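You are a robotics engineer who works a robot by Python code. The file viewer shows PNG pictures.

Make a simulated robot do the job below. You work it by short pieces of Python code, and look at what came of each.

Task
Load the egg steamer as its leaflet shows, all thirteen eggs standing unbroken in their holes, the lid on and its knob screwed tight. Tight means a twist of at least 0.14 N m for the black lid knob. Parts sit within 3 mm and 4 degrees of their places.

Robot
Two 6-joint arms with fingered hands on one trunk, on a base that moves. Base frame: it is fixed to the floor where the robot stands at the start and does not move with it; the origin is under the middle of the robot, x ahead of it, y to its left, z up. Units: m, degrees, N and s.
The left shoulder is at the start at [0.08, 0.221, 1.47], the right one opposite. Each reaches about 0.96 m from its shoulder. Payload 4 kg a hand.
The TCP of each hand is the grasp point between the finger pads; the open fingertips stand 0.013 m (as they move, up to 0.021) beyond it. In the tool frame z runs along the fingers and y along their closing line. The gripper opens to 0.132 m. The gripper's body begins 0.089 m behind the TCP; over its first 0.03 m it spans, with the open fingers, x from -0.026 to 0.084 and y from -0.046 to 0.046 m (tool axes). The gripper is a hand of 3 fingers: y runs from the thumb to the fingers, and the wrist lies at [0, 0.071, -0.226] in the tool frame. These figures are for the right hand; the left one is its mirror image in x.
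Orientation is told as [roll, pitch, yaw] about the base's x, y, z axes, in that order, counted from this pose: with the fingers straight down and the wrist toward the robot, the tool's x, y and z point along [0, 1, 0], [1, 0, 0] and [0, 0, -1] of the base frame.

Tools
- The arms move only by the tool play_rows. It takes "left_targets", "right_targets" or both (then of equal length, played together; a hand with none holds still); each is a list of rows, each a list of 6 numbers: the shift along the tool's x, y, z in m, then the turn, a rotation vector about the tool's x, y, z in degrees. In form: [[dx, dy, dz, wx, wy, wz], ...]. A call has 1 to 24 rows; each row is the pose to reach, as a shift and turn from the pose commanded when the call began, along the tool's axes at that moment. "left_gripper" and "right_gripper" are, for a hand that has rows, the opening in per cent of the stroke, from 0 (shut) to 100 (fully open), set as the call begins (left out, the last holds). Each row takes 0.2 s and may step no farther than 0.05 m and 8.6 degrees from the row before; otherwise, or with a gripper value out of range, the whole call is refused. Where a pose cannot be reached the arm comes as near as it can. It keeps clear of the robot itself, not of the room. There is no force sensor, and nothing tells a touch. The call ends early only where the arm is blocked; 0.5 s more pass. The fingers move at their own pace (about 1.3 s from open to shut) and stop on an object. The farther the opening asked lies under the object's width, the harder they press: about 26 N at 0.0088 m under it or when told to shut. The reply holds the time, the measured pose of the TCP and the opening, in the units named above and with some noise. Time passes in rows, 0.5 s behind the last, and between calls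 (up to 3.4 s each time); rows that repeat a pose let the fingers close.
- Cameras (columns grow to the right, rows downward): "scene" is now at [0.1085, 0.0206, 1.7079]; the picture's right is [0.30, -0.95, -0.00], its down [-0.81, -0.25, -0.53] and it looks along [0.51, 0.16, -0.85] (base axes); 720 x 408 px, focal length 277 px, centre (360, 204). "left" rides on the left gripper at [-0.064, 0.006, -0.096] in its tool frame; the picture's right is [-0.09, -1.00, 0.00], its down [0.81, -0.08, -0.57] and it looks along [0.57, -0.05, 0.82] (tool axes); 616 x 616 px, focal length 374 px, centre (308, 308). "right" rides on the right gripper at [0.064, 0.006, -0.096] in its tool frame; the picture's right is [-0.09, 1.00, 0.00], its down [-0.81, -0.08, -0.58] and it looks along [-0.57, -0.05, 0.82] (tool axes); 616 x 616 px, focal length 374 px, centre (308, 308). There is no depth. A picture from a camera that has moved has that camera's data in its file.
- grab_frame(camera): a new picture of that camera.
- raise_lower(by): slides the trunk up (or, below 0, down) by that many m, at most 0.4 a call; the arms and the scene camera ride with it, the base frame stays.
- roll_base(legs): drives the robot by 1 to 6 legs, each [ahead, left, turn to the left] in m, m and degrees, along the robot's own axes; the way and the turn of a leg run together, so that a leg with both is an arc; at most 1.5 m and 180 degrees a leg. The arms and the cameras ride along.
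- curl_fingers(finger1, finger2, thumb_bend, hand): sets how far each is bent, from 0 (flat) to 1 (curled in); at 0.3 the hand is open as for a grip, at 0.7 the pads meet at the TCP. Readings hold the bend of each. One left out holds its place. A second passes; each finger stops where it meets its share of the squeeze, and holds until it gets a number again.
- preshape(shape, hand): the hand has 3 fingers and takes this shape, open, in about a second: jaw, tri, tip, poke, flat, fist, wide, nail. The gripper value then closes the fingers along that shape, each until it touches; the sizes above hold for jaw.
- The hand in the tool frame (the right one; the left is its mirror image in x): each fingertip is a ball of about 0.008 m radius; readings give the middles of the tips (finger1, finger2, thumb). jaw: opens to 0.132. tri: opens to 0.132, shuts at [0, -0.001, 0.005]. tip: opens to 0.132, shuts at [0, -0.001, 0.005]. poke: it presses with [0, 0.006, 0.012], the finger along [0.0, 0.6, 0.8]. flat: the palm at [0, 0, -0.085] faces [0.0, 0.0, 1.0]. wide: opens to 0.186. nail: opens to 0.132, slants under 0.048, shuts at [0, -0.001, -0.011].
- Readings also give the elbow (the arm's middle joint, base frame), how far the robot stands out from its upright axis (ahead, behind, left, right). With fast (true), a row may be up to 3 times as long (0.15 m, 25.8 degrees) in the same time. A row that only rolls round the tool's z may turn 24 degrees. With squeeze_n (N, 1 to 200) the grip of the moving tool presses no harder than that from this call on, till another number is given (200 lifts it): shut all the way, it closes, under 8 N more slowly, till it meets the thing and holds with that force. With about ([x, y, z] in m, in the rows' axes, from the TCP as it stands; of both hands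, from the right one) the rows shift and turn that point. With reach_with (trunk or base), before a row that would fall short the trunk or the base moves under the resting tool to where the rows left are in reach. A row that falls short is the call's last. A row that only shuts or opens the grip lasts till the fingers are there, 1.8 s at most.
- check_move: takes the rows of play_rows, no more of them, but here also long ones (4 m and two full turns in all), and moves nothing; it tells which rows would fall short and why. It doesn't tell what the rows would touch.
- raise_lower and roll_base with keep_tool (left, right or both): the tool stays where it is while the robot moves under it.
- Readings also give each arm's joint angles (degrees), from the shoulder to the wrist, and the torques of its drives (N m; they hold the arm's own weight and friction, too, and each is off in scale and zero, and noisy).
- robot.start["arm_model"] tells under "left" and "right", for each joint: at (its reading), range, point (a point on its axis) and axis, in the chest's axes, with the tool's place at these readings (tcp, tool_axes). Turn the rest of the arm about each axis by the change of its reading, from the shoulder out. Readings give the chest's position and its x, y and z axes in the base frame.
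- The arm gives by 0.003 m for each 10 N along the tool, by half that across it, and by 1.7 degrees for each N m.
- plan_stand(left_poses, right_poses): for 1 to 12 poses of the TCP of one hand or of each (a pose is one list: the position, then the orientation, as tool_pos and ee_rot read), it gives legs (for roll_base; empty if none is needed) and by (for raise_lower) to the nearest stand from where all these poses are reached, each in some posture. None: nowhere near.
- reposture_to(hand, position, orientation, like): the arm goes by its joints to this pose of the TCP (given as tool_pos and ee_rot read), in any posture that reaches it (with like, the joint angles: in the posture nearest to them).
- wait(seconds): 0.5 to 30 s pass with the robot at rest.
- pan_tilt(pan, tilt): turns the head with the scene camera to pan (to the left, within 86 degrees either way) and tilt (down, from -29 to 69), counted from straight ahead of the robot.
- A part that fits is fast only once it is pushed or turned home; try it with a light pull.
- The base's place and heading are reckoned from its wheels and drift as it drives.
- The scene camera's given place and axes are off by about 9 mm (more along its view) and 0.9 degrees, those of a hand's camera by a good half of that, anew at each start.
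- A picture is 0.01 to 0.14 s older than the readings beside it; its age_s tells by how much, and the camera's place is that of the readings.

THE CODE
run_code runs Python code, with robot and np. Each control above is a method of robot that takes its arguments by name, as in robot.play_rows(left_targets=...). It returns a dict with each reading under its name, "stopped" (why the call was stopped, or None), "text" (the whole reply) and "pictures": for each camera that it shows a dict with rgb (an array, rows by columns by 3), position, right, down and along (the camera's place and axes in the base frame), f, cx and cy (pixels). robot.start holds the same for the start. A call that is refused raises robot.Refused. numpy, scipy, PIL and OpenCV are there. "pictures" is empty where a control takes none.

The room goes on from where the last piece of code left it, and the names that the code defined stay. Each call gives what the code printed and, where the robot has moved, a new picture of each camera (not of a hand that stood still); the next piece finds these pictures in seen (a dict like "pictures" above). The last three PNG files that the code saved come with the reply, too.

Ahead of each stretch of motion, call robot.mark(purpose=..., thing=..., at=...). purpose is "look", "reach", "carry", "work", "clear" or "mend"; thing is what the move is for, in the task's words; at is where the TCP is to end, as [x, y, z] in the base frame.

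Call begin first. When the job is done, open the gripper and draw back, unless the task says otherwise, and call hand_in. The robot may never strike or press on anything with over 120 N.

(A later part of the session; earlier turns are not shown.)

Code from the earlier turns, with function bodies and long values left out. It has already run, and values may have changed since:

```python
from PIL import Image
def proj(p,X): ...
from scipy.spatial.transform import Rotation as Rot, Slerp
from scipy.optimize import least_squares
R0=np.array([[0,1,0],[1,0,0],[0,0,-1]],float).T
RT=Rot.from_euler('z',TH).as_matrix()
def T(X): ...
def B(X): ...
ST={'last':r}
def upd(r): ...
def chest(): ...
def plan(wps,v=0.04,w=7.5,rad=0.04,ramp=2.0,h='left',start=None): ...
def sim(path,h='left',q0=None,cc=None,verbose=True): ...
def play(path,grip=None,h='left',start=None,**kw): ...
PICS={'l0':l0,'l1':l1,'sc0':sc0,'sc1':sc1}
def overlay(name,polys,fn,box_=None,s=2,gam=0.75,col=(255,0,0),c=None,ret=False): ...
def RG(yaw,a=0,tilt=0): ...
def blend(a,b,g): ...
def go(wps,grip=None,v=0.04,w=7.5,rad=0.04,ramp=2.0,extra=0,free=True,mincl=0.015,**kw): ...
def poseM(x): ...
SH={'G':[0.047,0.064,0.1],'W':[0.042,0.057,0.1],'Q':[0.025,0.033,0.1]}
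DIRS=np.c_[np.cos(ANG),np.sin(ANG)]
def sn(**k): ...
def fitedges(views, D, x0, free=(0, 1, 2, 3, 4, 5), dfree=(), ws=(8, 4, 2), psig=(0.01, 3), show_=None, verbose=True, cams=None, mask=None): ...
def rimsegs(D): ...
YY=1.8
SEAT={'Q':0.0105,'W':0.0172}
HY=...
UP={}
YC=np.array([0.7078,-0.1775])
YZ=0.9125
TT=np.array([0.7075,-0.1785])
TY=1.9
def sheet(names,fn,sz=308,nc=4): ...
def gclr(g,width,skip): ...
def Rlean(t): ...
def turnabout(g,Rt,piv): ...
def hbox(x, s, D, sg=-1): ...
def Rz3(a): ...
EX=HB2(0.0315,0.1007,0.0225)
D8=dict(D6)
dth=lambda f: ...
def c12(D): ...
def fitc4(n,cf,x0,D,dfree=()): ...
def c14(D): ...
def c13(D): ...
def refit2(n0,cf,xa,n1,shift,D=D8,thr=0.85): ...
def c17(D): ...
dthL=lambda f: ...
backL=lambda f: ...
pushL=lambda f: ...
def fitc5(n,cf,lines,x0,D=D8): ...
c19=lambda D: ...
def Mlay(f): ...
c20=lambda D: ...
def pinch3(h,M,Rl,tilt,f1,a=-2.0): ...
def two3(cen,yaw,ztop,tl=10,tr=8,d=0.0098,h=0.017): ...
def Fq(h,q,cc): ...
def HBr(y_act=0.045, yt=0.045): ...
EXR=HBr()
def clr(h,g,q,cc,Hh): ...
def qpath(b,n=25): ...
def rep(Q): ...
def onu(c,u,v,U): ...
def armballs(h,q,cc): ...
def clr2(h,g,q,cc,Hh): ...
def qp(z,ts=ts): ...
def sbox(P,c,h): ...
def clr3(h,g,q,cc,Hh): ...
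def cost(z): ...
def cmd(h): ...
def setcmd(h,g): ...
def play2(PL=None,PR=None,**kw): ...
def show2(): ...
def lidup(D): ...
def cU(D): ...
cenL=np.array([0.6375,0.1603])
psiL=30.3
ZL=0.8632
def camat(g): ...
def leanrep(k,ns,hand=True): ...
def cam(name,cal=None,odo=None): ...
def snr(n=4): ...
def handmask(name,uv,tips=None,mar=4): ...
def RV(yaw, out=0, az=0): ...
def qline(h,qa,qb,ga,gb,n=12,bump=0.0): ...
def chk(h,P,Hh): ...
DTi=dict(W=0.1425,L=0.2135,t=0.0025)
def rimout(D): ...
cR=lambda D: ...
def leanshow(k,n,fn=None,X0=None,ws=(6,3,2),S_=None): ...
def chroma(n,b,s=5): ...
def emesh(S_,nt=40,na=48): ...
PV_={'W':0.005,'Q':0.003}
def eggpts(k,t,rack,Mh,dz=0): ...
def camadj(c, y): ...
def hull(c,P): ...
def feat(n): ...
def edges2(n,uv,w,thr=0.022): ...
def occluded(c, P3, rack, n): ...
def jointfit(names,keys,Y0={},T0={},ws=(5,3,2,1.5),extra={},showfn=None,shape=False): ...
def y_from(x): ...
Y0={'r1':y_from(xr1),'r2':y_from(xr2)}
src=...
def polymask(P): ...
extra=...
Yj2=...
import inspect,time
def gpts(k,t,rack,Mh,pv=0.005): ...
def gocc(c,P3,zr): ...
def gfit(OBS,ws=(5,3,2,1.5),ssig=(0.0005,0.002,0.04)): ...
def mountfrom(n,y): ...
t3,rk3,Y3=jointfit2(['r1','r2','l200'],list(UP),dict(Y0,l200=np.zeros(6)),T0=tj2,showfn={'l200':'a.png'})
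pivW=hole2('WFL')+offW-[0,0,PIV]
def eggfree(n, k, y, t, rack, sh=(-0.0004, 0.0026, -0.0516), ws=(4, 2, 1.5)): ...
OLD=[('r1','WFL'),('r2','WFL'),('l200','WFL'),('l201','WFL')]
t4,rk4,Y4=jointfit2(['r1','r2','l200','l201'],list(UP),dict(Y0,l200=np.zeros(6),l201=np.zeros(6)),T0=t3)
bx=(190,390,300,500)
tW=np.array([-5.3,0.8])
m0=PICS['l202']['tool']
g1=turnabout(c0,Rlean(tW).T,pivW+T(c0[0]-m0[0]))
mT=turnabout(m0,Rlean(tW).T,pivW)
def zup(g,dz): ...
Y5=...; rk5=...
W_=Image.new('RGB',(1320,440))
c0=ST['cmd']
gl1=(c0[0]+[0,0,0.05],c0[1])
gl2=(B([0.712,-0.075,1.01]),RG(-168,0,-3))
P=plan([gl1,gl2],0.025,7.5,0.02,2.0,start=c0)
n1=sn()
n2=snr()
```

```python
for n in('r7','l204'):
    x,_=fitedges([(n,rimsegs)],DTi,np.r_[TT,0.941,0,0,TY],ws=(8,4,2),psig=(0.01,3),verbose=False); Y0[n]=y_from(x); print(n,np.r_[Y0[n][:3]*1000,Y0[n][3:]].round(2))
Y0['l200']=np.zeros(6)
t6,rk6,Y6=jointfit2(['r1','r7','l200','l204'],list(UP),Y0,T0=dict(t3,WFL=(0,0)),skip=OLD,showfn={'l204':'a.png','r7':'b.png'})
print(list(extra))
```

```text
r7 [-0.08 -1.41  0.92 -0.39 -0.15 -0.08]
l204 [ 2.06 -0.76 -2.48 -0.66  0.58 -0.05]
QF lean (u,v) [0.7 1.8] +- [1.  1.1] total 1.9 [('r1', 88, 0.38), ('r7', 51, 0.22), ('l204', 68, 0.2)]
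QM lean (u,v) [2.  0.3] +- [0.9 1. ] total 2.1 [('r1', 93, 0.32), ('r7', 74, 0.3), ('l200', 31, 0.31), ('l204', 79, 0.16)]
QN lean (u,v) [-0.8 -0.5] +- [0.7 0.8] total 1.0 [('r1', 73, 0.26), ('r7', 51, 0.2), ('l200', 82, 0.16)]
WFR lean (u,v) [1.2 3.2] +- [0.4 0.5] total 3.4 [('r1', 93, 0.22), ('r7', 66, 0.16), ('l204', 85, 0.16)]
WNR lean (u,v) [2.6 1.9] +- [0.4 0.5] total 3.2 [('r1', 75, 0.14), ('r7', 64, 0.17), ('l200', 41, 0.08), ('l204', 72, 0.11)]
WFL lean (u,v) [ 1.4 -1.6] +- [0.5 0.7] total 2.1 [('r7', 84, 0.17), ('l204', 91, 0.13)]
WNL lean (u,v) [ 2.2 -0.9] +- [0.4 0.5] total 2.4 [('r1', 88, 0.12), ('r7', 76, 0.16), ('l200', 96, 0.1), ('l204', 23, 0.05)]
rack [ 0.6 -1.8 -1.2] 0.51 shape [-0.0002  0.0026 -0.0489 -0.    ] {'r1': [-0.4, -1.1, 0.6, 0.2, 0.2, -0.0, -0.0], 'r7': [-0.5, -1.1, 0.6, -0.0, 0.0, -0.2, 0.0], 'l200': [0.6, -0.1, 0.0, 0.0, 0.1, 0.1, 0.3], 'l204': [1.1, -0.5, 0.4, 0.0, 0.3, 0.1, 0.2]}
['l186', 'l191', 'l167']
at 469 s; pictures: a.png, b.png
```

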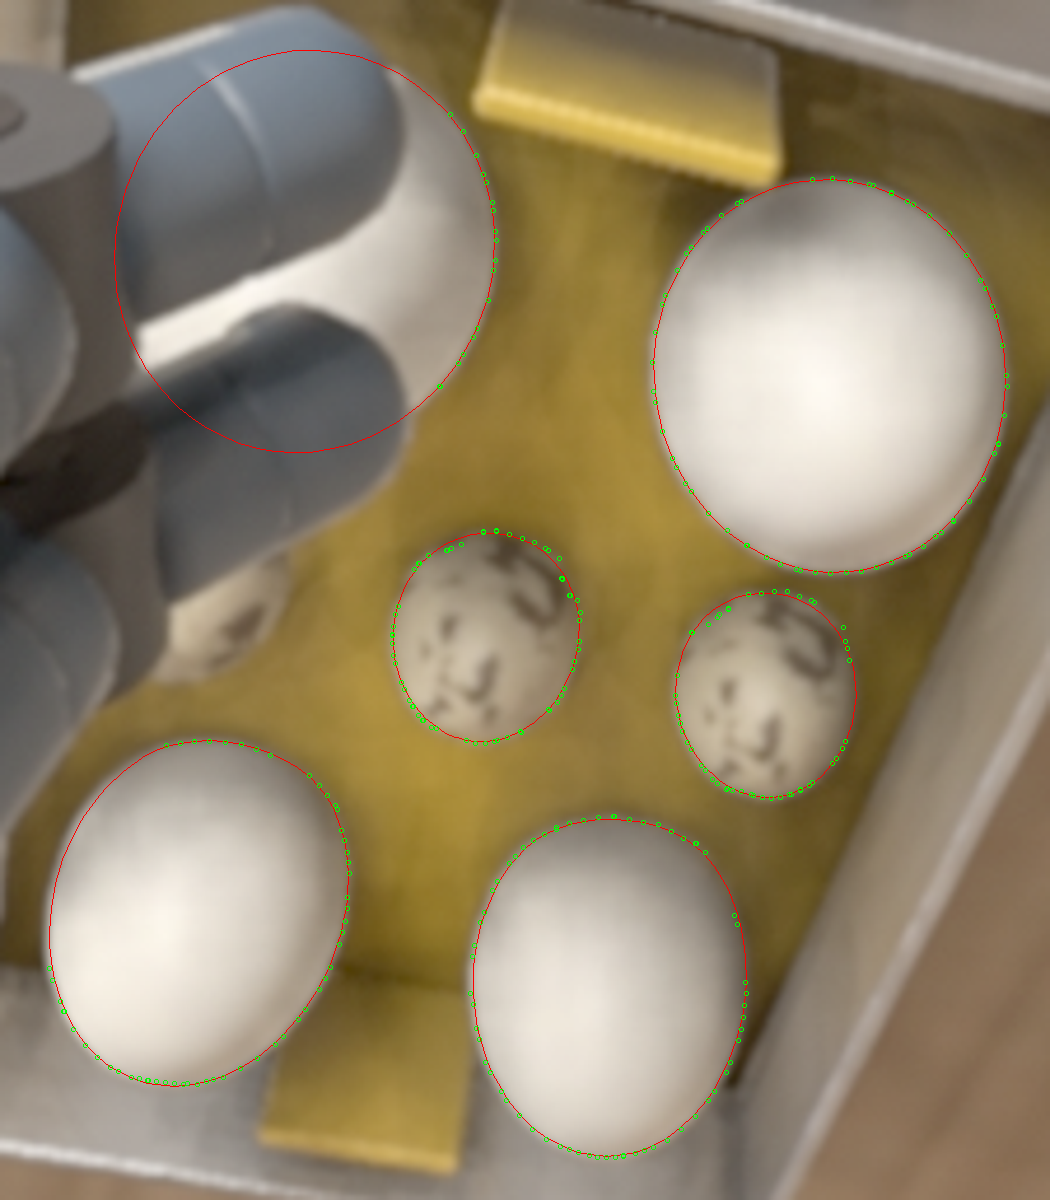

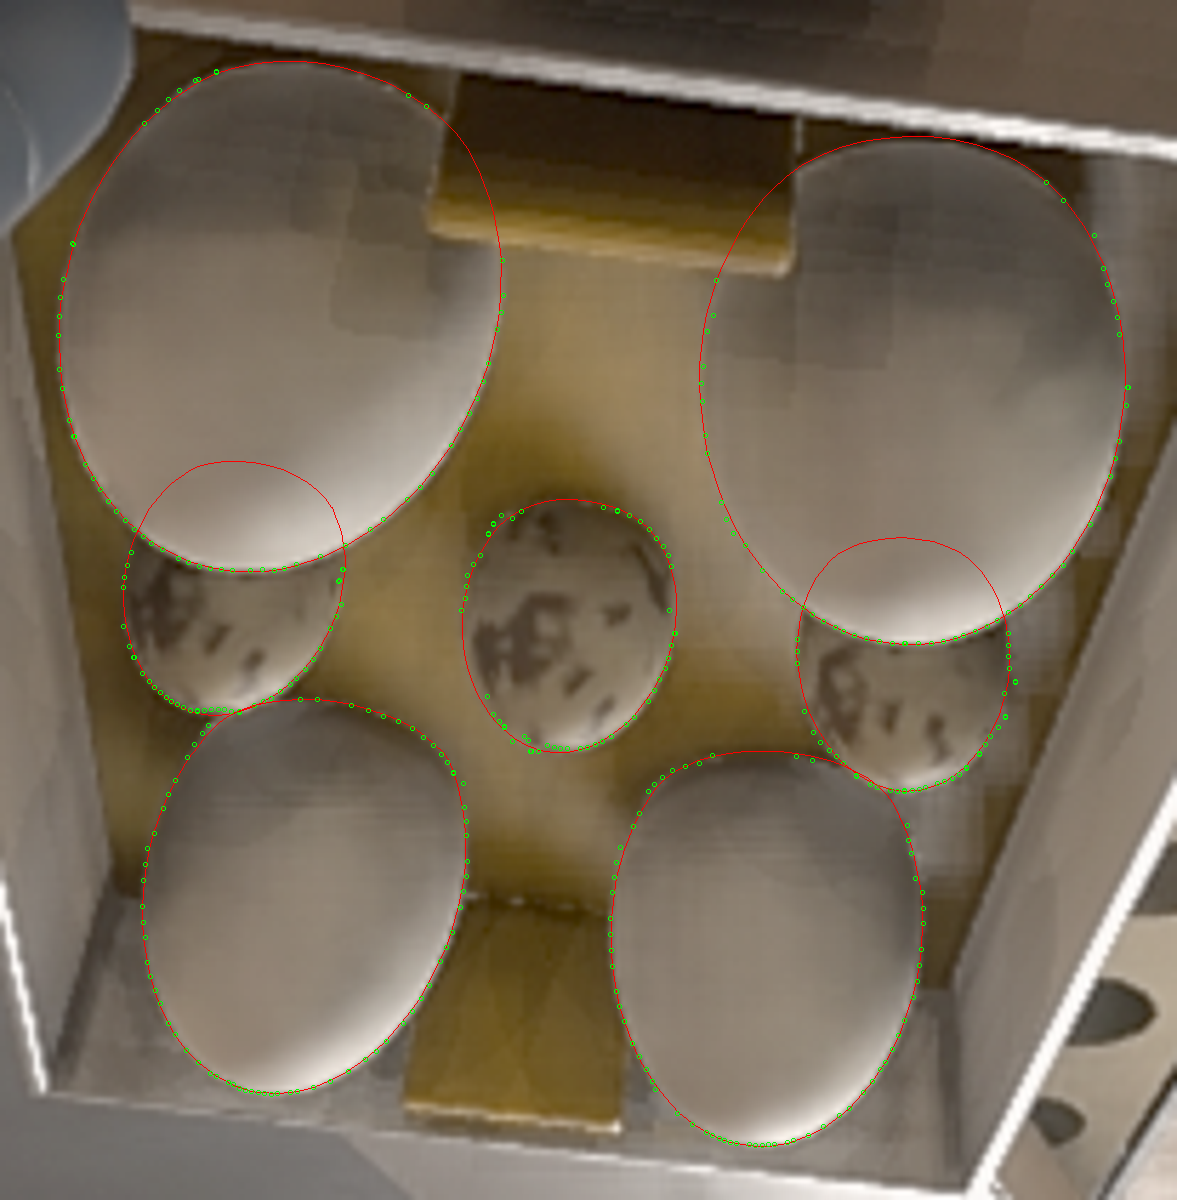

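```python
def eggpts3(k,t,rack,Mh,dz=0):
    Rm=Rlean(t); pv=PV_[k[0]]; hy=np.array(HY[k],float)
    hy=hy+np.sign(hy)*(rack[4:6] if k[0]=='W' else rack[6])
    X=np.r_[YC+rack[:2],YZ+rack[2]+SEAT[k[0]]+dz]+Rz3(YY+rack[3])@np.r_[hy,0]
    P=(Mh+[0,0,pv])@Rm.T+X-[0,0,pv]; zc=YZ+rack[2]+rack[7]
    z=P[...,2]; i=(z>zc).sum(0).clip(1,len(P)-1); j=np.arange(P.shape[1]); a,b=P[i-1,j],P[i,j]; cut=a+(b-a)*((a[:,2]-zc)/(a[:,2]-b[:,2]))[:,None]
    return np.where((z>zc)[...,None],P,cut[None]).reshape(-1,3)
src3=src.replace('def jointfit2','def jointfit3').replace('eggpts(','eggpts3(').replace('for k in keys]),np.zeros(4),','for k in keys]),np.zeros(8),').replace('z[2*nk:2*nk+4],{n:z[2*nk+4+7*i:2*nk+11+7*i]','z[2*nk:2*nk+8],{n:z[2*nk+8+7*i:2*nk+15+7*i]').replace('[0.002,0.002,0.002,0.5],','[0.002,0.002,0.002,0.5,0.001,0.001,0.001,0.001],').replace("rack[3].round(2),'shape'","rack[3].round(2),(rack[4:]*1000).round(2),'shape'")
exec(src3)
t7,rk7,Y7=jointfit3(['r1','r7','l200','l204','l201'],list(UP),dict(Y0,l201=np.zeros(6),l204=Y6['l204'][:6]),T0=t6,skip=OLD,ssig=(0.001,0.003,0.08,0.001))
```

```text
QF lean (u,v) [-0.4  1.2] +- [1. 1.] total 1.3 [('r1', 84, 0.48), ('r7', 51, 0.23), ('l204', 77, 0.22), ('l201', 23, 0.43)]
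QM lean (u,v) [2.2 0.3] +- [0.9 1. ] total 2.3 [('r1', 90, 0.33), ('r7', 75, 0.27), ('l200', 31, 0.23), ('l204', 81, 0.2)]
QN lean (u,v) [ 0.7 -0.4] +- [0.8 0.8] total 0.8 [('r1', 78, 0.21), ('r7', 53, 0.23), ('l200', 88, 0.2), ('l201', 47, 0.22)]
WFR lean (u,v) [1.3 2.7] +- [0.4 0.5] total 3.0 [('r1', 89, 0.16), ('r7', 74, 0.11), ('l204', 85, 0.13)]
WNR lean (u,v) [2.6 1.3] +- [0.4 0.5] total 2.9 [('r1', 76, 0.12), ('r7', 69, 0.18), ('l200', 41, 0.18), ('l204', 70, 0.13), ('l201', 16, 0.1)]
WFL lean (u,v) [ 1.1 -1.2] +- [0.5 0.7] total 1.6 [('r7', 84, 0.15), ('l204', 91, 0.14)]
WNL lean (u,v) [ 2.  -0.5] +- [0.4 0.4] total 2.1 [('r1', 85, 0.15), ('r7', 75, 0.19), ('l200', 96, 0.08), ('l204', 24, 0.02), ('l201', 83, 0.12)]
rack [ 0.4 -0.9 -0.7] 0.5 [-0.16 -0.41 -0.12  0.97] shape [-0.0004  0.003  -0.0615  0.0004] {'r1': [-1.3, 0.6, 0.6, 0.2, 0.2, -0.0, -0.1], 'r7': [-0.7, 0.9, 0.8, -0.0, -0.0, -0.2, 0.0], 'l200': [0.6, 0.2, -0.2, 0.1, 0.3, 0.1, 0.1], 'l204': [1.1, -0.4, 0.3, 0.0, 0.3, 0.1, 0.1], 'l201': [0.4, -0.3, 0.2, 0.0, -0.0, 0.0, 0.1]}
at 469 s; pictures: none, as the robot has not moved
```

```python
oldn=['l148','l149','l150','l156','l167','l169','l186','l191']
YY0=dict(Y0,l201=np.zeros(6),l204=Y6['l204'][:6],**{n:Yj2[n][:6] for n in oldn})
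t0=time.time(); t8,rk8,Y8=jointfit3(['r1','r7','l200','l204']+oldn,list(UP),YY0,T0=t7,extra=extra,skip=OLD+[(n,'WFL') for n in oldn],ssig=(0.001,0.003,0.08,0.001),ws=(4,2,1.5)); print(time.time()-t0)
```

```text
QF lean (u,v) [-2.1  1.4] +- [0.6 0.6] total 2.5 [('r1', 80, 0.41), ('r7', 53, 0.29), ('l204', 78, 0.24), ('l148', 78, 0.57), ('l149', 61, 0.15), ('l150', 81, 0.24), ('l167', 57, 0.19), ('l169', 63, 0.16), ('l186', 62, 0.3), ('l191', 54, 0.21)]
QM lean (u,v) [2.2 0.3] +- [0.5 0.6] total 2.2 [('r1', 92, 0.36), ('r7', 78, 0.31), ('l200', 31, 0.18), ('l204', 83, 0.22), ('l148', 77, 0.23), ('l149', 77, 0.16), ('l150', 57, 0.18), ('l156', 40, 0.23), ('l167', 50, 0.3), ('l169', 76, 0.27), ('l186', 61, 0.23), ('l191', 52, 0.25)]
QN lean (u,v) [ 0.8 -1. ] +- [0.7 0.6] total 1.3 [('r1', 79, 0.24), ('r7', 53, 0.21), ('l200', 88, 0.19), ('l148', 57, 0.25), ('l149', 67, 0.42), ('l150', 83, 0.28), ('l156', 32, 0.13)]
WFR lean (u,v) [1.2 2.2] +- [0.3 0.3] total 2.5 [('r1', 89, 0.2), ('r7', 77, 0.09), ('l204', 85, 0.13), ('l148', 27, 0.27), ('l149', 96, 0.11), ('l150', 16, 0.23), ('l167', 63, 0.07), ('l169', 72, 0.12), ('l186', 76, 0.11), ('l191', 60, 0.1)]
WNR lean (u,v) [2.9 1.2] +- [0.3 0.4] total 3.2 [('r1', 76, 0.14), ('r7', 73, 0.21), ('l200', 41, 0.13), ('l204', 70, 0.12), ('l148', 46, 0.13), ('l149', 96, 0.2), ('l150', 27, 0.14), ('l167', 51, 0.15), ('l169', 43, 0.13), ('l186', 36, 0.16), ('l191', 32, 0.19)]
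WFL lean (u,v) [ 0.9 -1.3] +- [0.5 0.6] total 1.6 [('r7', 84, 0.15), ('l204', 91, 0.13)]
WNL lean (u,v) [ 2.1 -0.6] +- [0.3 0.3] total 2.2 [('r1', 85, 0.13), ('r7', 75, 0.16), ('l200', 96, 0.1), ('l204', 23, 0.01), ('l148', 66, 0.12), ('l149', 89, 0.12), ('l150', 81, 0.13), ('l156', 66, 0.13)]
rack [ 0.1 -0.5 -0.8] 0.53 [-0.09 -0.26 -0.03  0.73] shape [-0.0003  0.0028 -0.0498  0.0001] {'r1': [-1.4, 0.6, 0.7, 0.3, 0.2, -0.0, 0.0], 'r7': [-1.1, 0.9, 0.7, 0.1, 0.0, -0.2, 0.1], 'l200': [0.2, 0.8, -0.1, 0.0, 0.3, 0.1, 0.2], 'l204': [0.7, 0.2, 0.3, -0.1, 0.3, 0.1, 0.1], 'l148': [0.4, -0.4, 1.2, 0.1, 0.3, 0.1, 0.1], 'l149': [0.3, 0.4, -0.1, -0.0, 0.2, 0.0, 0.2], 'l150': [1.1, 0.4, -0.1, -0.1, 0.3, 0.1, 0.0], 'l156': [0.7, 1.0, 0.4, 0.3, 0.1, -0.0, 0.4], 'l167': [1.4, -0.2, 0.2, -0.1, 0.0, 0.2, 0.3], 'l169': [0.1, -1.2, 0.0, -0.1, 0.3, 0.2, 0.3], 'l186': [0.4, 0.1, 0.9, 0.3, 0.5, -0.0, 0.3], 'l191': [-0.4, 0.2, -0.2, 0.2, 0.6, 0.0, 0.3]}
58.527517795562744
at 469 s; pictures: none, as the robot has not moved
```

```python
print(D8)
cc=chest()
hL,hR=two3(cenL,psiL,ZL+0.12)
print(T(hL[0]),T(hR[0]))
PL=plan([hL],0.035,7.5,0.04,2.0,start=cmd('left'))
mR=(B([0.712,-0.25,1.005]),blend(cmd('right'),hR,0.2)[1]); mR2=(B([0.708,-0.05,1.005]),blend(cmd('right'),hR,0.75)[1])
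PR=plan([mR,mR2,hR],0.035,7.5,0.04,2.0,start=cmd('right'))
qL=chk('left',PL,EX); qR=chk('right',PR,EXR)
def handgap(gl,gr):
    A=EX[:,:3]@gl[1].T+gl[0]; B_=EXR[:,:3]@gr[1].T+gr[0]; return (np.linalg.norm(A[:,None]-B_[None],axis=2)-EX[:,3][:,None]-EXR[:,3][None]).min()
n=max(len(PL),len(PR)); print(len(PL),len(PR),[round(handgap(PL[min(i,len(PL)-1)],PR[min(i,len(PR)-1)]),3) for i in range(n)])
```

```text
{'W': 0.1425, 'L': 0.2133, 'H': np.float64(0.032711390935030296), 'hw': np.float64(0.021794660114820823), 'hd': np.float64(0.016473717955134578), 'h0': np.float64(0.009400524944263853), 'h1': np.float64(0.020587542015821532), 'ins': np.float64(0.003610527938079542), 'sp': np.float64(0.007267156014640921), 'r': np.float64(0.0006454043838644133)}
[0.584  0.2583 0.9761] [0.7016 0.0562 0.9744]
left rows 13 err 0.0 clear (leaflet, steamer, top shelf, side shelves) [0.051 0.038 0.142 0.515] at [0 1 0 0] qmin [ -10.   -8.    0.  103.  -29.  -95. -154.] qmax [  40.   20.    0.  132.   -7.  -88. -145.]
right rows 14 err 0.0 clear (leaflet, steamer, top shelf, side shelves) [0.04  0.017 0.145 0.242] at [0 0 8 0] qmin [-43.  33.   0.  52.  21. -75. 157.] qmax [-10.  46.   0.  79.  24. -64. 161.]
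13 14 [np.float64(0.169), np.float64(0.171), np.float64(0.174), np.float64(0.177), np.float64(0.182), np.float64(0.186), np.float64(0.191), np.float64(0.197), np.float64(0.203), np.float64(0.209), np.float64(0.212), np.float64(0.208), np.float64(0.198), np.float64(0.193)]
at 469 s; pictures: none, as the robot has not moved
```

```python
gL,gR=two3(cenL,psiL,ZL)
robot.mark(purpose='reach',thing='lid',at=gL[0].tolist())
r=play2(PL,PR,squeeze_n=30)
r=upd(robot.curl_fingers(finger1=0.52,finger2=0.04,thumb_bend=0.52,hand='left')); show2()
n1=sn(); n2=snr(); print(n1,n2)
sheet([n1,n2],'a.png',sz=616,nc=2)
```

```text
l [0.5825 0.2589 0.9765] m-c [-1.5  0.7  0.4] [ 0.   0.1 -0.2] q [  40   -8    0  132   -7  -87 -155] tq [-1.17, 5.27, -0.58, 6.12, -0.08, 0.34, 0.02] w 0.0486 [0.55, 0.55, 0.55] [[-0.0122, 0.0317, 0.0044], [0.0117, 0.0318, 0.0048], [-0.0002, -0.0332, 0.0036]]
r [0.7025 0.0571 0.9744] m-c [0.9 0.9 0. ] [ 0.1 -0.  -0.1] q [-44  46   0  52  22 -64 159] tq [-1.26, 32.37, 0.64, 7.21, 0.13, 0.54, 0.05] w 0.1251 [0.04, 0.52, 0.52] [[0.0118, 0.0998, -0.0102], [-0.0118, 0.0381, 0.0058], [-0.0002, -0.0397, 0.0035]]
t 472.4 chest [0.0897, -0.0055, 1.4227]
l [0.5826 0.2589 0.9765] m-c [-1.4  0.7  0.4] [ 0.   0.1 -0.2] q [  40   -8    0  132   -7  -87 -155] tq [-0.71, 5.44, -0.44, 6.26, 0.04, 0.37, -0.03] w 0.0622 [0.52, 0.21, 0.52] [[-0.0119, 0.0381, 0.0051], [0.0115, 0.0848, -0.0016], [0.0004, -0.0383, 0.0045]]
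r [0.7027 0.0572 0.9746] m-c [1.1 1.  0.2] [ 0.2 -0.  -0.2] q [-44  46   0  53  22 -63 158] tq [-1.41, 31.7, 0.69, 7.62, 0.09, 0.49, 0.12] w 0.1251 [0.04, 0.52, 0.52] [[0.0118, 0.0998, -0.0102], [-0.0118, 0.0381, 0.0058], [-0.0002, -0.0397, 0.0035]]
t 473.9 chest [0.0898, -0.0055, 1.4227]
l205 r8
at 474 s; pictures: scene, right, left, a.png
```

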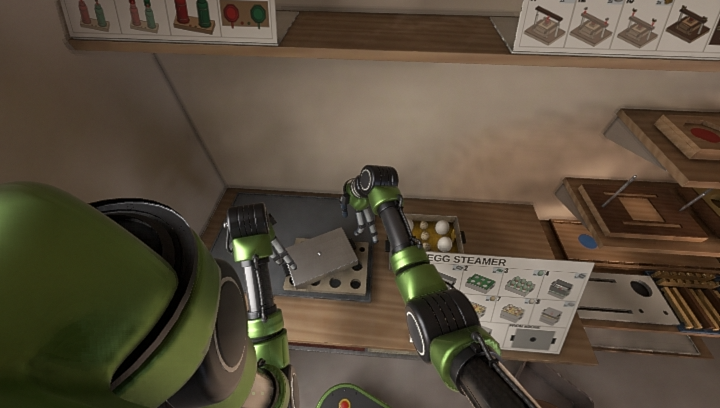

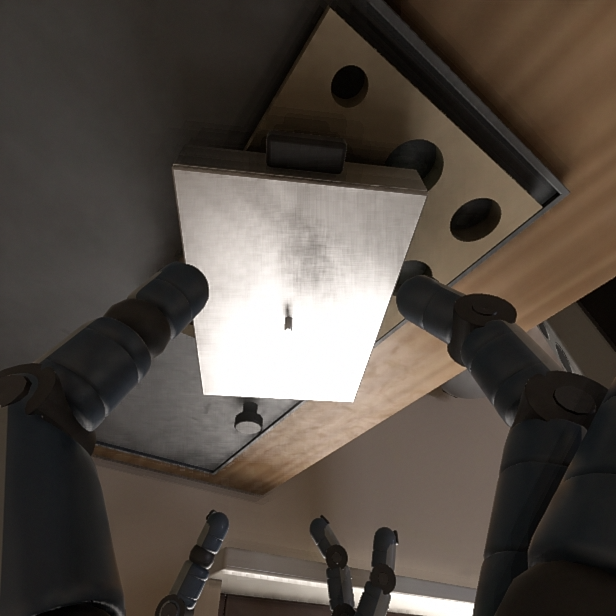

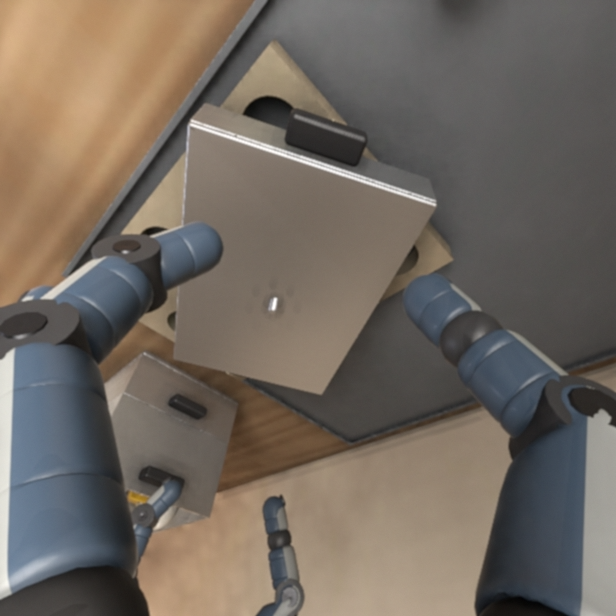

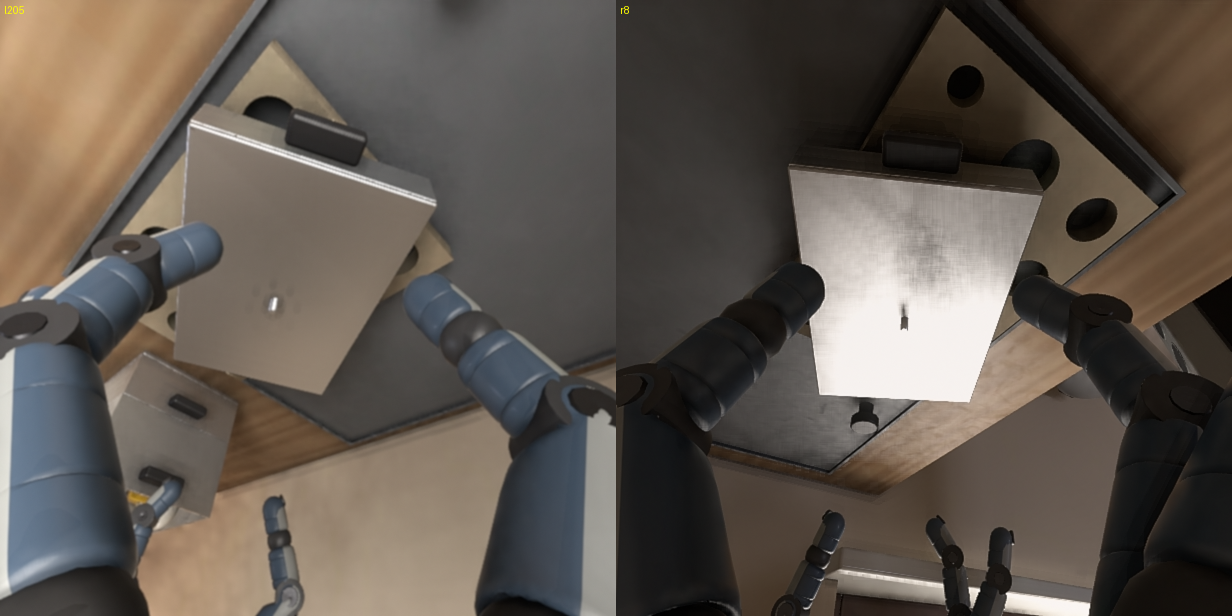

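```python
def lidtop(D):
    w,l=D['W']/2,D['L']/2
    return [((-w,l,0),(-w,-l,0),(-1,0,0),0),((w,l,0),(w,-l,0),(1,0,0),0),((-w,-l,0),(w,-l,0),(0,-1,0),0),((-w,l,0),(w,l,0),(0,1,0),0)]
x0=np.r_[cenL,ZL,0,0,psiL]
xl,_=fitedges([('l205',lidup)],D8,x0,free=(0,1,5),ws=(8,4,2))
xr,_=fitedges([('r8',lidtop)],D8,x0,free=(0,1,5),ws=(8,4,2))
xr2,_=fitedges([('r8',lidtop)],D8,x0,ws=(8,4,2),show_='a.png')
def lidwire(x,D=D8):
    o,R=poseM(x); w,l,H=D['W']/2,D['L']/2,D['H']; V=np.array([[a*w,b*l,z] for z in(0,-H) for a,b in((-1,-1),(1,-1),(1,1),(-1,1))])@R.T+o
    return [V[[0,1,2,3,0]],V[[4,5,6,7,4]]]+[V[[i,i+4]] for i in range(4)]+hbox(x,1,D)+hbox(x,-1,D)+[[o],[o+R@[0,0,0.013]]]
overlay('r8',lidwire(x0),'b.png',box_=(150,110,450,450),s=4,gam=0.5)
overlay('l205',lidwire(x0),'c.png',box_=(150,80,450,410),s=4,gam=0.7)
```

```text
pose [0.6376 0.1584 0.8632] [ 0.    0.   30.67] {} sd [0.0002 0.0002 0.0915]
    [(11, -0.0), (24, -0.1), (24, -0.0)]
pose [0.6372 0.1611 0.8632] [ 0.    0.   30.75] {} sd [0.0001 0.0001 0.0891]
    [(24, 0.0), 0, (24, 0.1), (24, 0.6)]
pose [0.6353 0.162  0.8604] [ 0.49  0.17 30.77] {} sd [0.0002 0.0002 0.0003 0.0968 0.2489 0.1285]
    [(24, 0.1), (16, 0.6), (24, -0.0), (24, -0.1)]
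at 474 s; pictures: a.png, b.png, c.png
```

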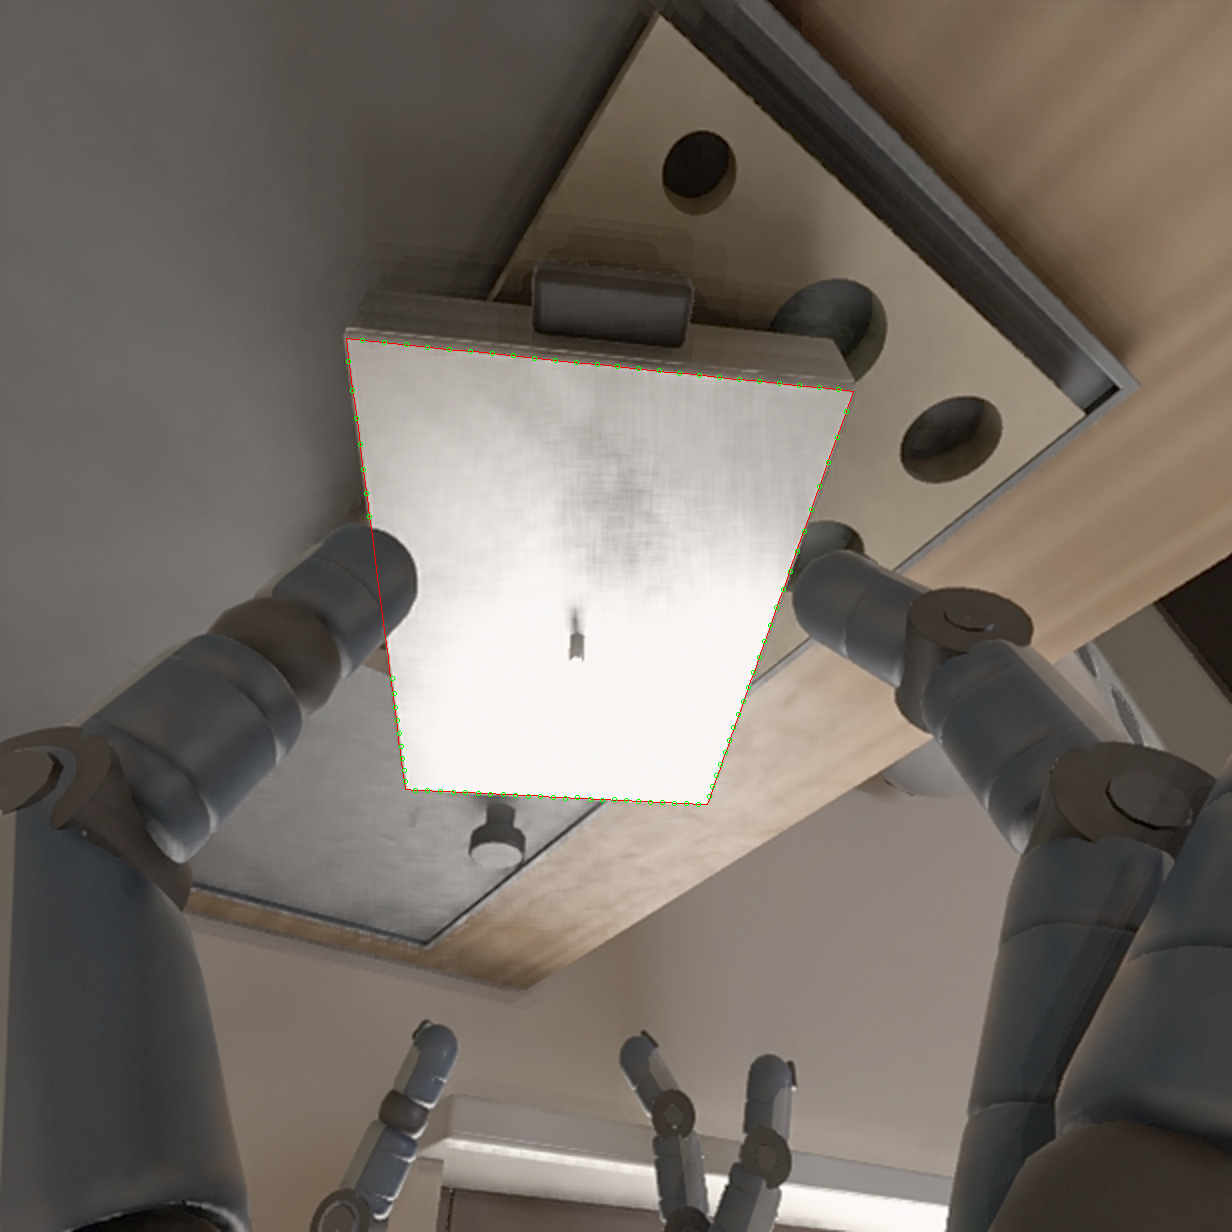

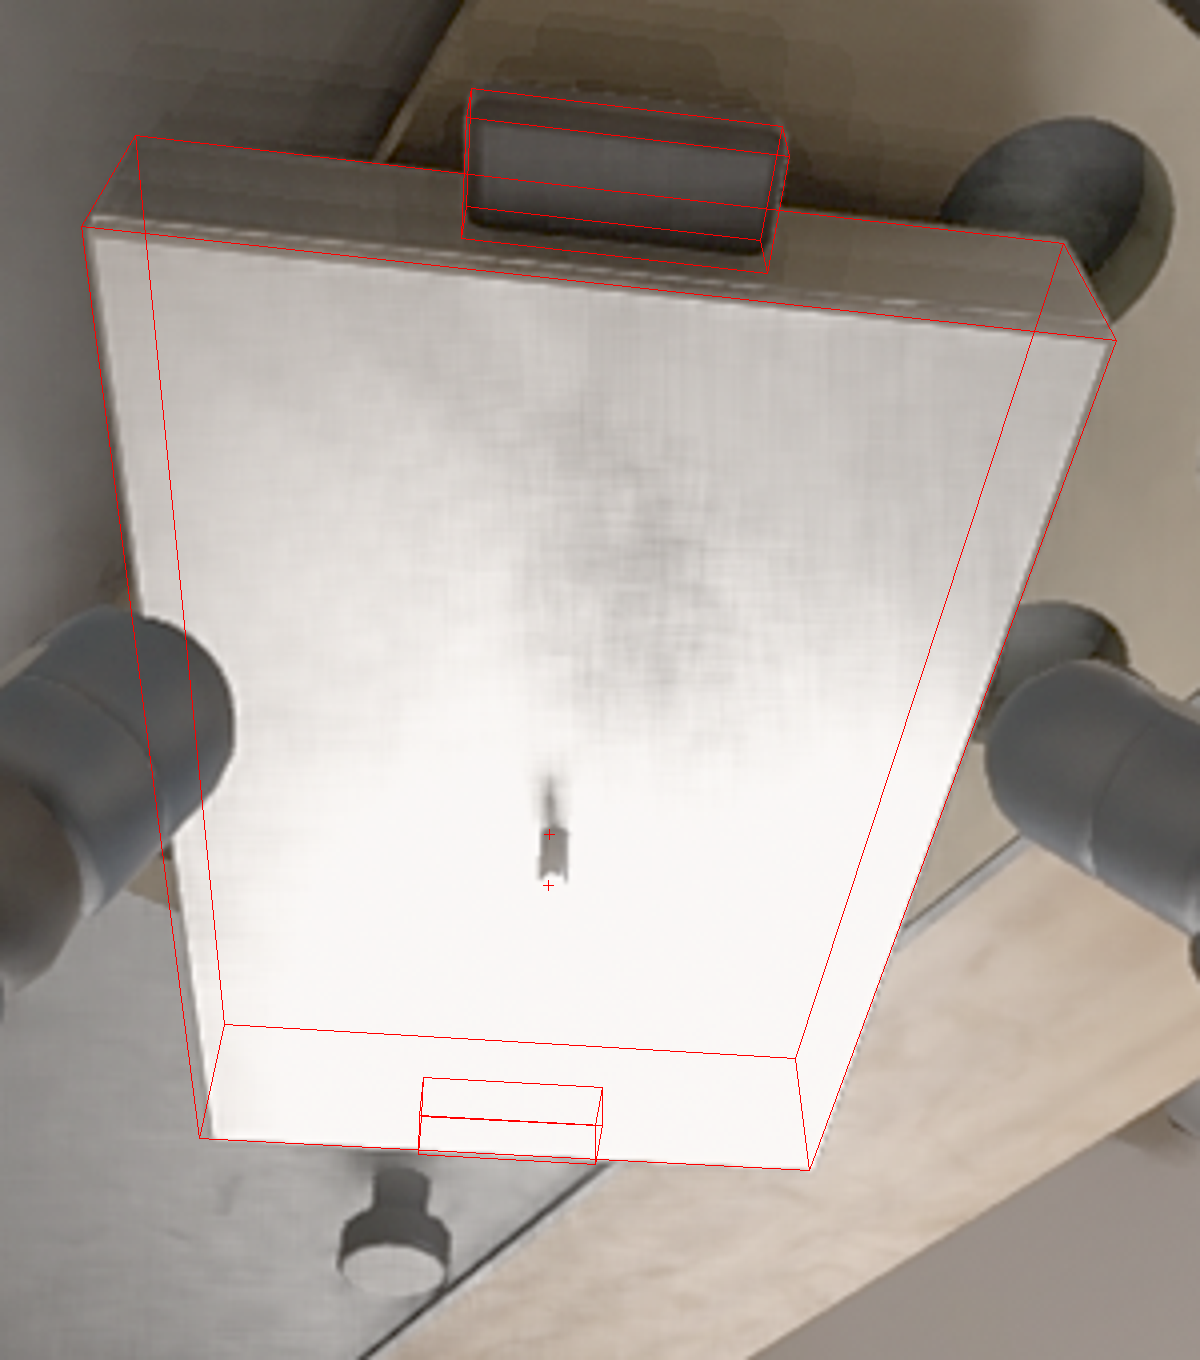

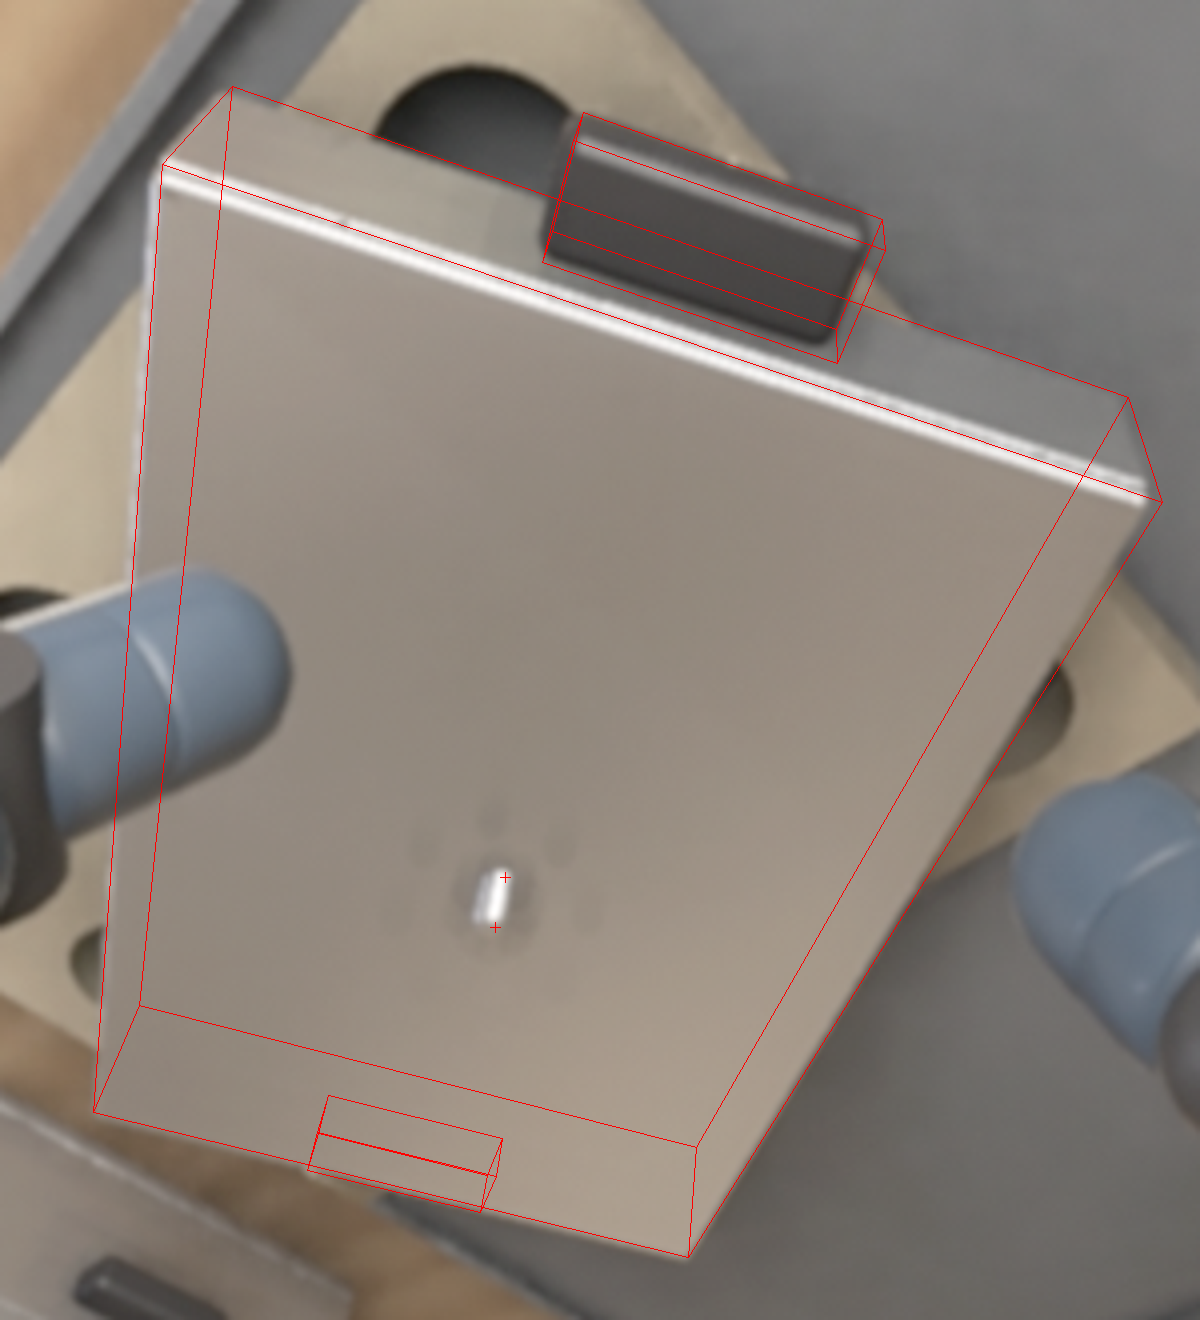

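```python
cenL=np.array([0.6374,0.1597]); psiL=30.65
c_now=chest()
for dzT in(-0.05,-0.07,-0.085):
    cc=(c_now[0]+[0,0,dzT],c_now[1]); print('trunk',dzT)
    Pz=[two3(cenL,psiL,ZL+z) for z in np.linspace(0.12+dzT,0,5)]
    chk('left',[p[0] for p in Pz],EX); chk('right',[p[1] for p in Pz],EXR)
cc=c_now
```

```text
trunk -0.05
left rows 5 err 0.0 clear (leaflet, steamer, top shelf, side shelves) [0.317 0.258 0.271 0.848] at [0 0 0 0] qmin [  39.  -12.    0.  124.   -8.  -88. -154.] qmax [  39.   -8.    0.  132.   -8.  -75. -152.]
right rows 5 err 0.0 clear (leaflet, steamer, top shelf, side shelves) [0.041 0.023 0.221 0.538] at [4 4 0 4] qmin [-43.  46.   0.  38.  22. -64. 152.] qmax [-43.  48.   0.  52.  25. -52. 158.]
trunk -0.07
left rows 5 err 0.0 clear (leaflet, steamer, top shelf, side shelves) [0.317 0.258 0.288 0.848] at [0 0 0 0] qmin [  39.  -11.    0.  126.   -8.  -88. -154.] qmax [  39.   -8.    0.  132.   -8.  -79. -152.]
right rows 5 err 0.0 clear (leaflet, steamer, top shelf, side shelves) [0.038 0.023 0.241 0.538] at [4 4 0 4] qmin [-43.  46.   0.  43.  22. -64. 154.] qmax [-43.  47.   0.  52.  24. -56. 158.]
trunk -0.085
left rows 5 err 0.0 clear (leaflet, steamer, top shelf, side shelves) [0.317 0.258 0.3   0.848] at [0 0 0 0] qmin [  39.  -10.    0.  128.   -8.  -88. -154.] qmax [  39.   -8.    0.  132.   -8.  -82. -153.]
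right rows 5 err 0.0 clear (leaflet, steamer, top shelf, side shelves) [0.036 0.023 0.256 0.539] at [4 4 0 4] qmin [-43.  46.   0.  46.  22. -64. 155.] qmax [-43.  46.   0.  52.  23. -59. 158.]
at 474 s; pictures: none, as the robot has not moved
```

```python
def trunk2(by):
    r=upd(robot.raise_lower(by=by))
    for h in('left','right'): g=cmd(h); setcmd(h,(g[0]+[0,0,by],g[1]))
    show2(); return r
def tipsL(h,g,tips,x):
    o,R=poseM(x); sg=1 if h=='left' else -1; t=np.array(tips)[[0 if h=='left' else 1,2]]+[-sg*0.001,0,0.004]
    P=(T(g[0]+t@g[1].T)-o)@R; P[:,1]=sg*P[:,1]-D8['L']/2; return (P*1000).round(1)
xL=np.r_[cenL,ZL,0,0,psiL]; gL,gR=two3(cenL,psiL,ZL)
print(tipsL('left',gL,ST['last']['left_fingertips'],xL),tipsL('right',gR,ST['last']['right_fingertips'],xL))
r=trunk2(-0.06)
n1=sn(); n2=snr(); print(n1,n2)
xl,_=fitedges([(n1,lidup)],D8,xL,free=(0,1,5),ws=(8,4,2))
xr,_=fitedges([(n2,lidtop)],D8,xL,free=(0,1,5),ws=(8,4,2))
overlay(n2,lidwire(xL),'b.png',box_=(90,60,520,490),s=3,gam=0.5)
overlay(n1,lidwire(xL),'c.png',box_=(90,60,520,490),s=3,gam=0.7)
```

```text
[[-37.    8.1 -15.5]
 [ 40.3  11.7 -18.3]] [[-37.   11.8 -16.8]
 [ 41.5   6.9 -16.5]]
l [0.5828 0.2594 0.9158] m-c [-1.3  1.2 -0.3] [ 0.   0.1 -0.2] q [  40   -8    0  132   -7  -87 -155] tq [-0.27, 5.03, -0.37, 6.27, 0.08, 0.49, -0.06] w 0.0622 [0.52, 0.05, 0.52] [[-0.0119, 0.0381, 0.0051], [0.012, 0.0987, -0.0092], [0.0004, -0.0383, 0.0045]]
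r [0.7031 0.0562 0.9154] m-c [1.5 0.  1. ] [ 0.2 -0.  -0.2] q [-44  46   0  52  22 -63 158] tq [-1.31, 32.27, 0.7, 7.33, 0.14, 0.58, 0.08] w 0.1251 [0.04, 0.52, 0.52] [[0.0118, 0.0998, -0.0102], [-0.0118, 0.0381, 0.0058], [-0.0002, -0.0397, 0.0035]]
t 475.4 chest [0.0884, -0.0047, 1.3642]
l206 r9
pose [0.6382 0.1584 0.8632] [ 0.   0.  30.6] {} sd [0.0002 0.0003 0.1231]
    [(12, 0.0), (19, -0.0), (24, -0.0)]
pose [0.6356 0.1596 0.8632] [ 0.    0.   30.73] {} sd [0.0002 0.0001 0.1251]
    [0, (16, 0.1), (24, 0.0), (24, 0.5)]
at 475 s; pictures: scene, right, left, b.png, c.png
```

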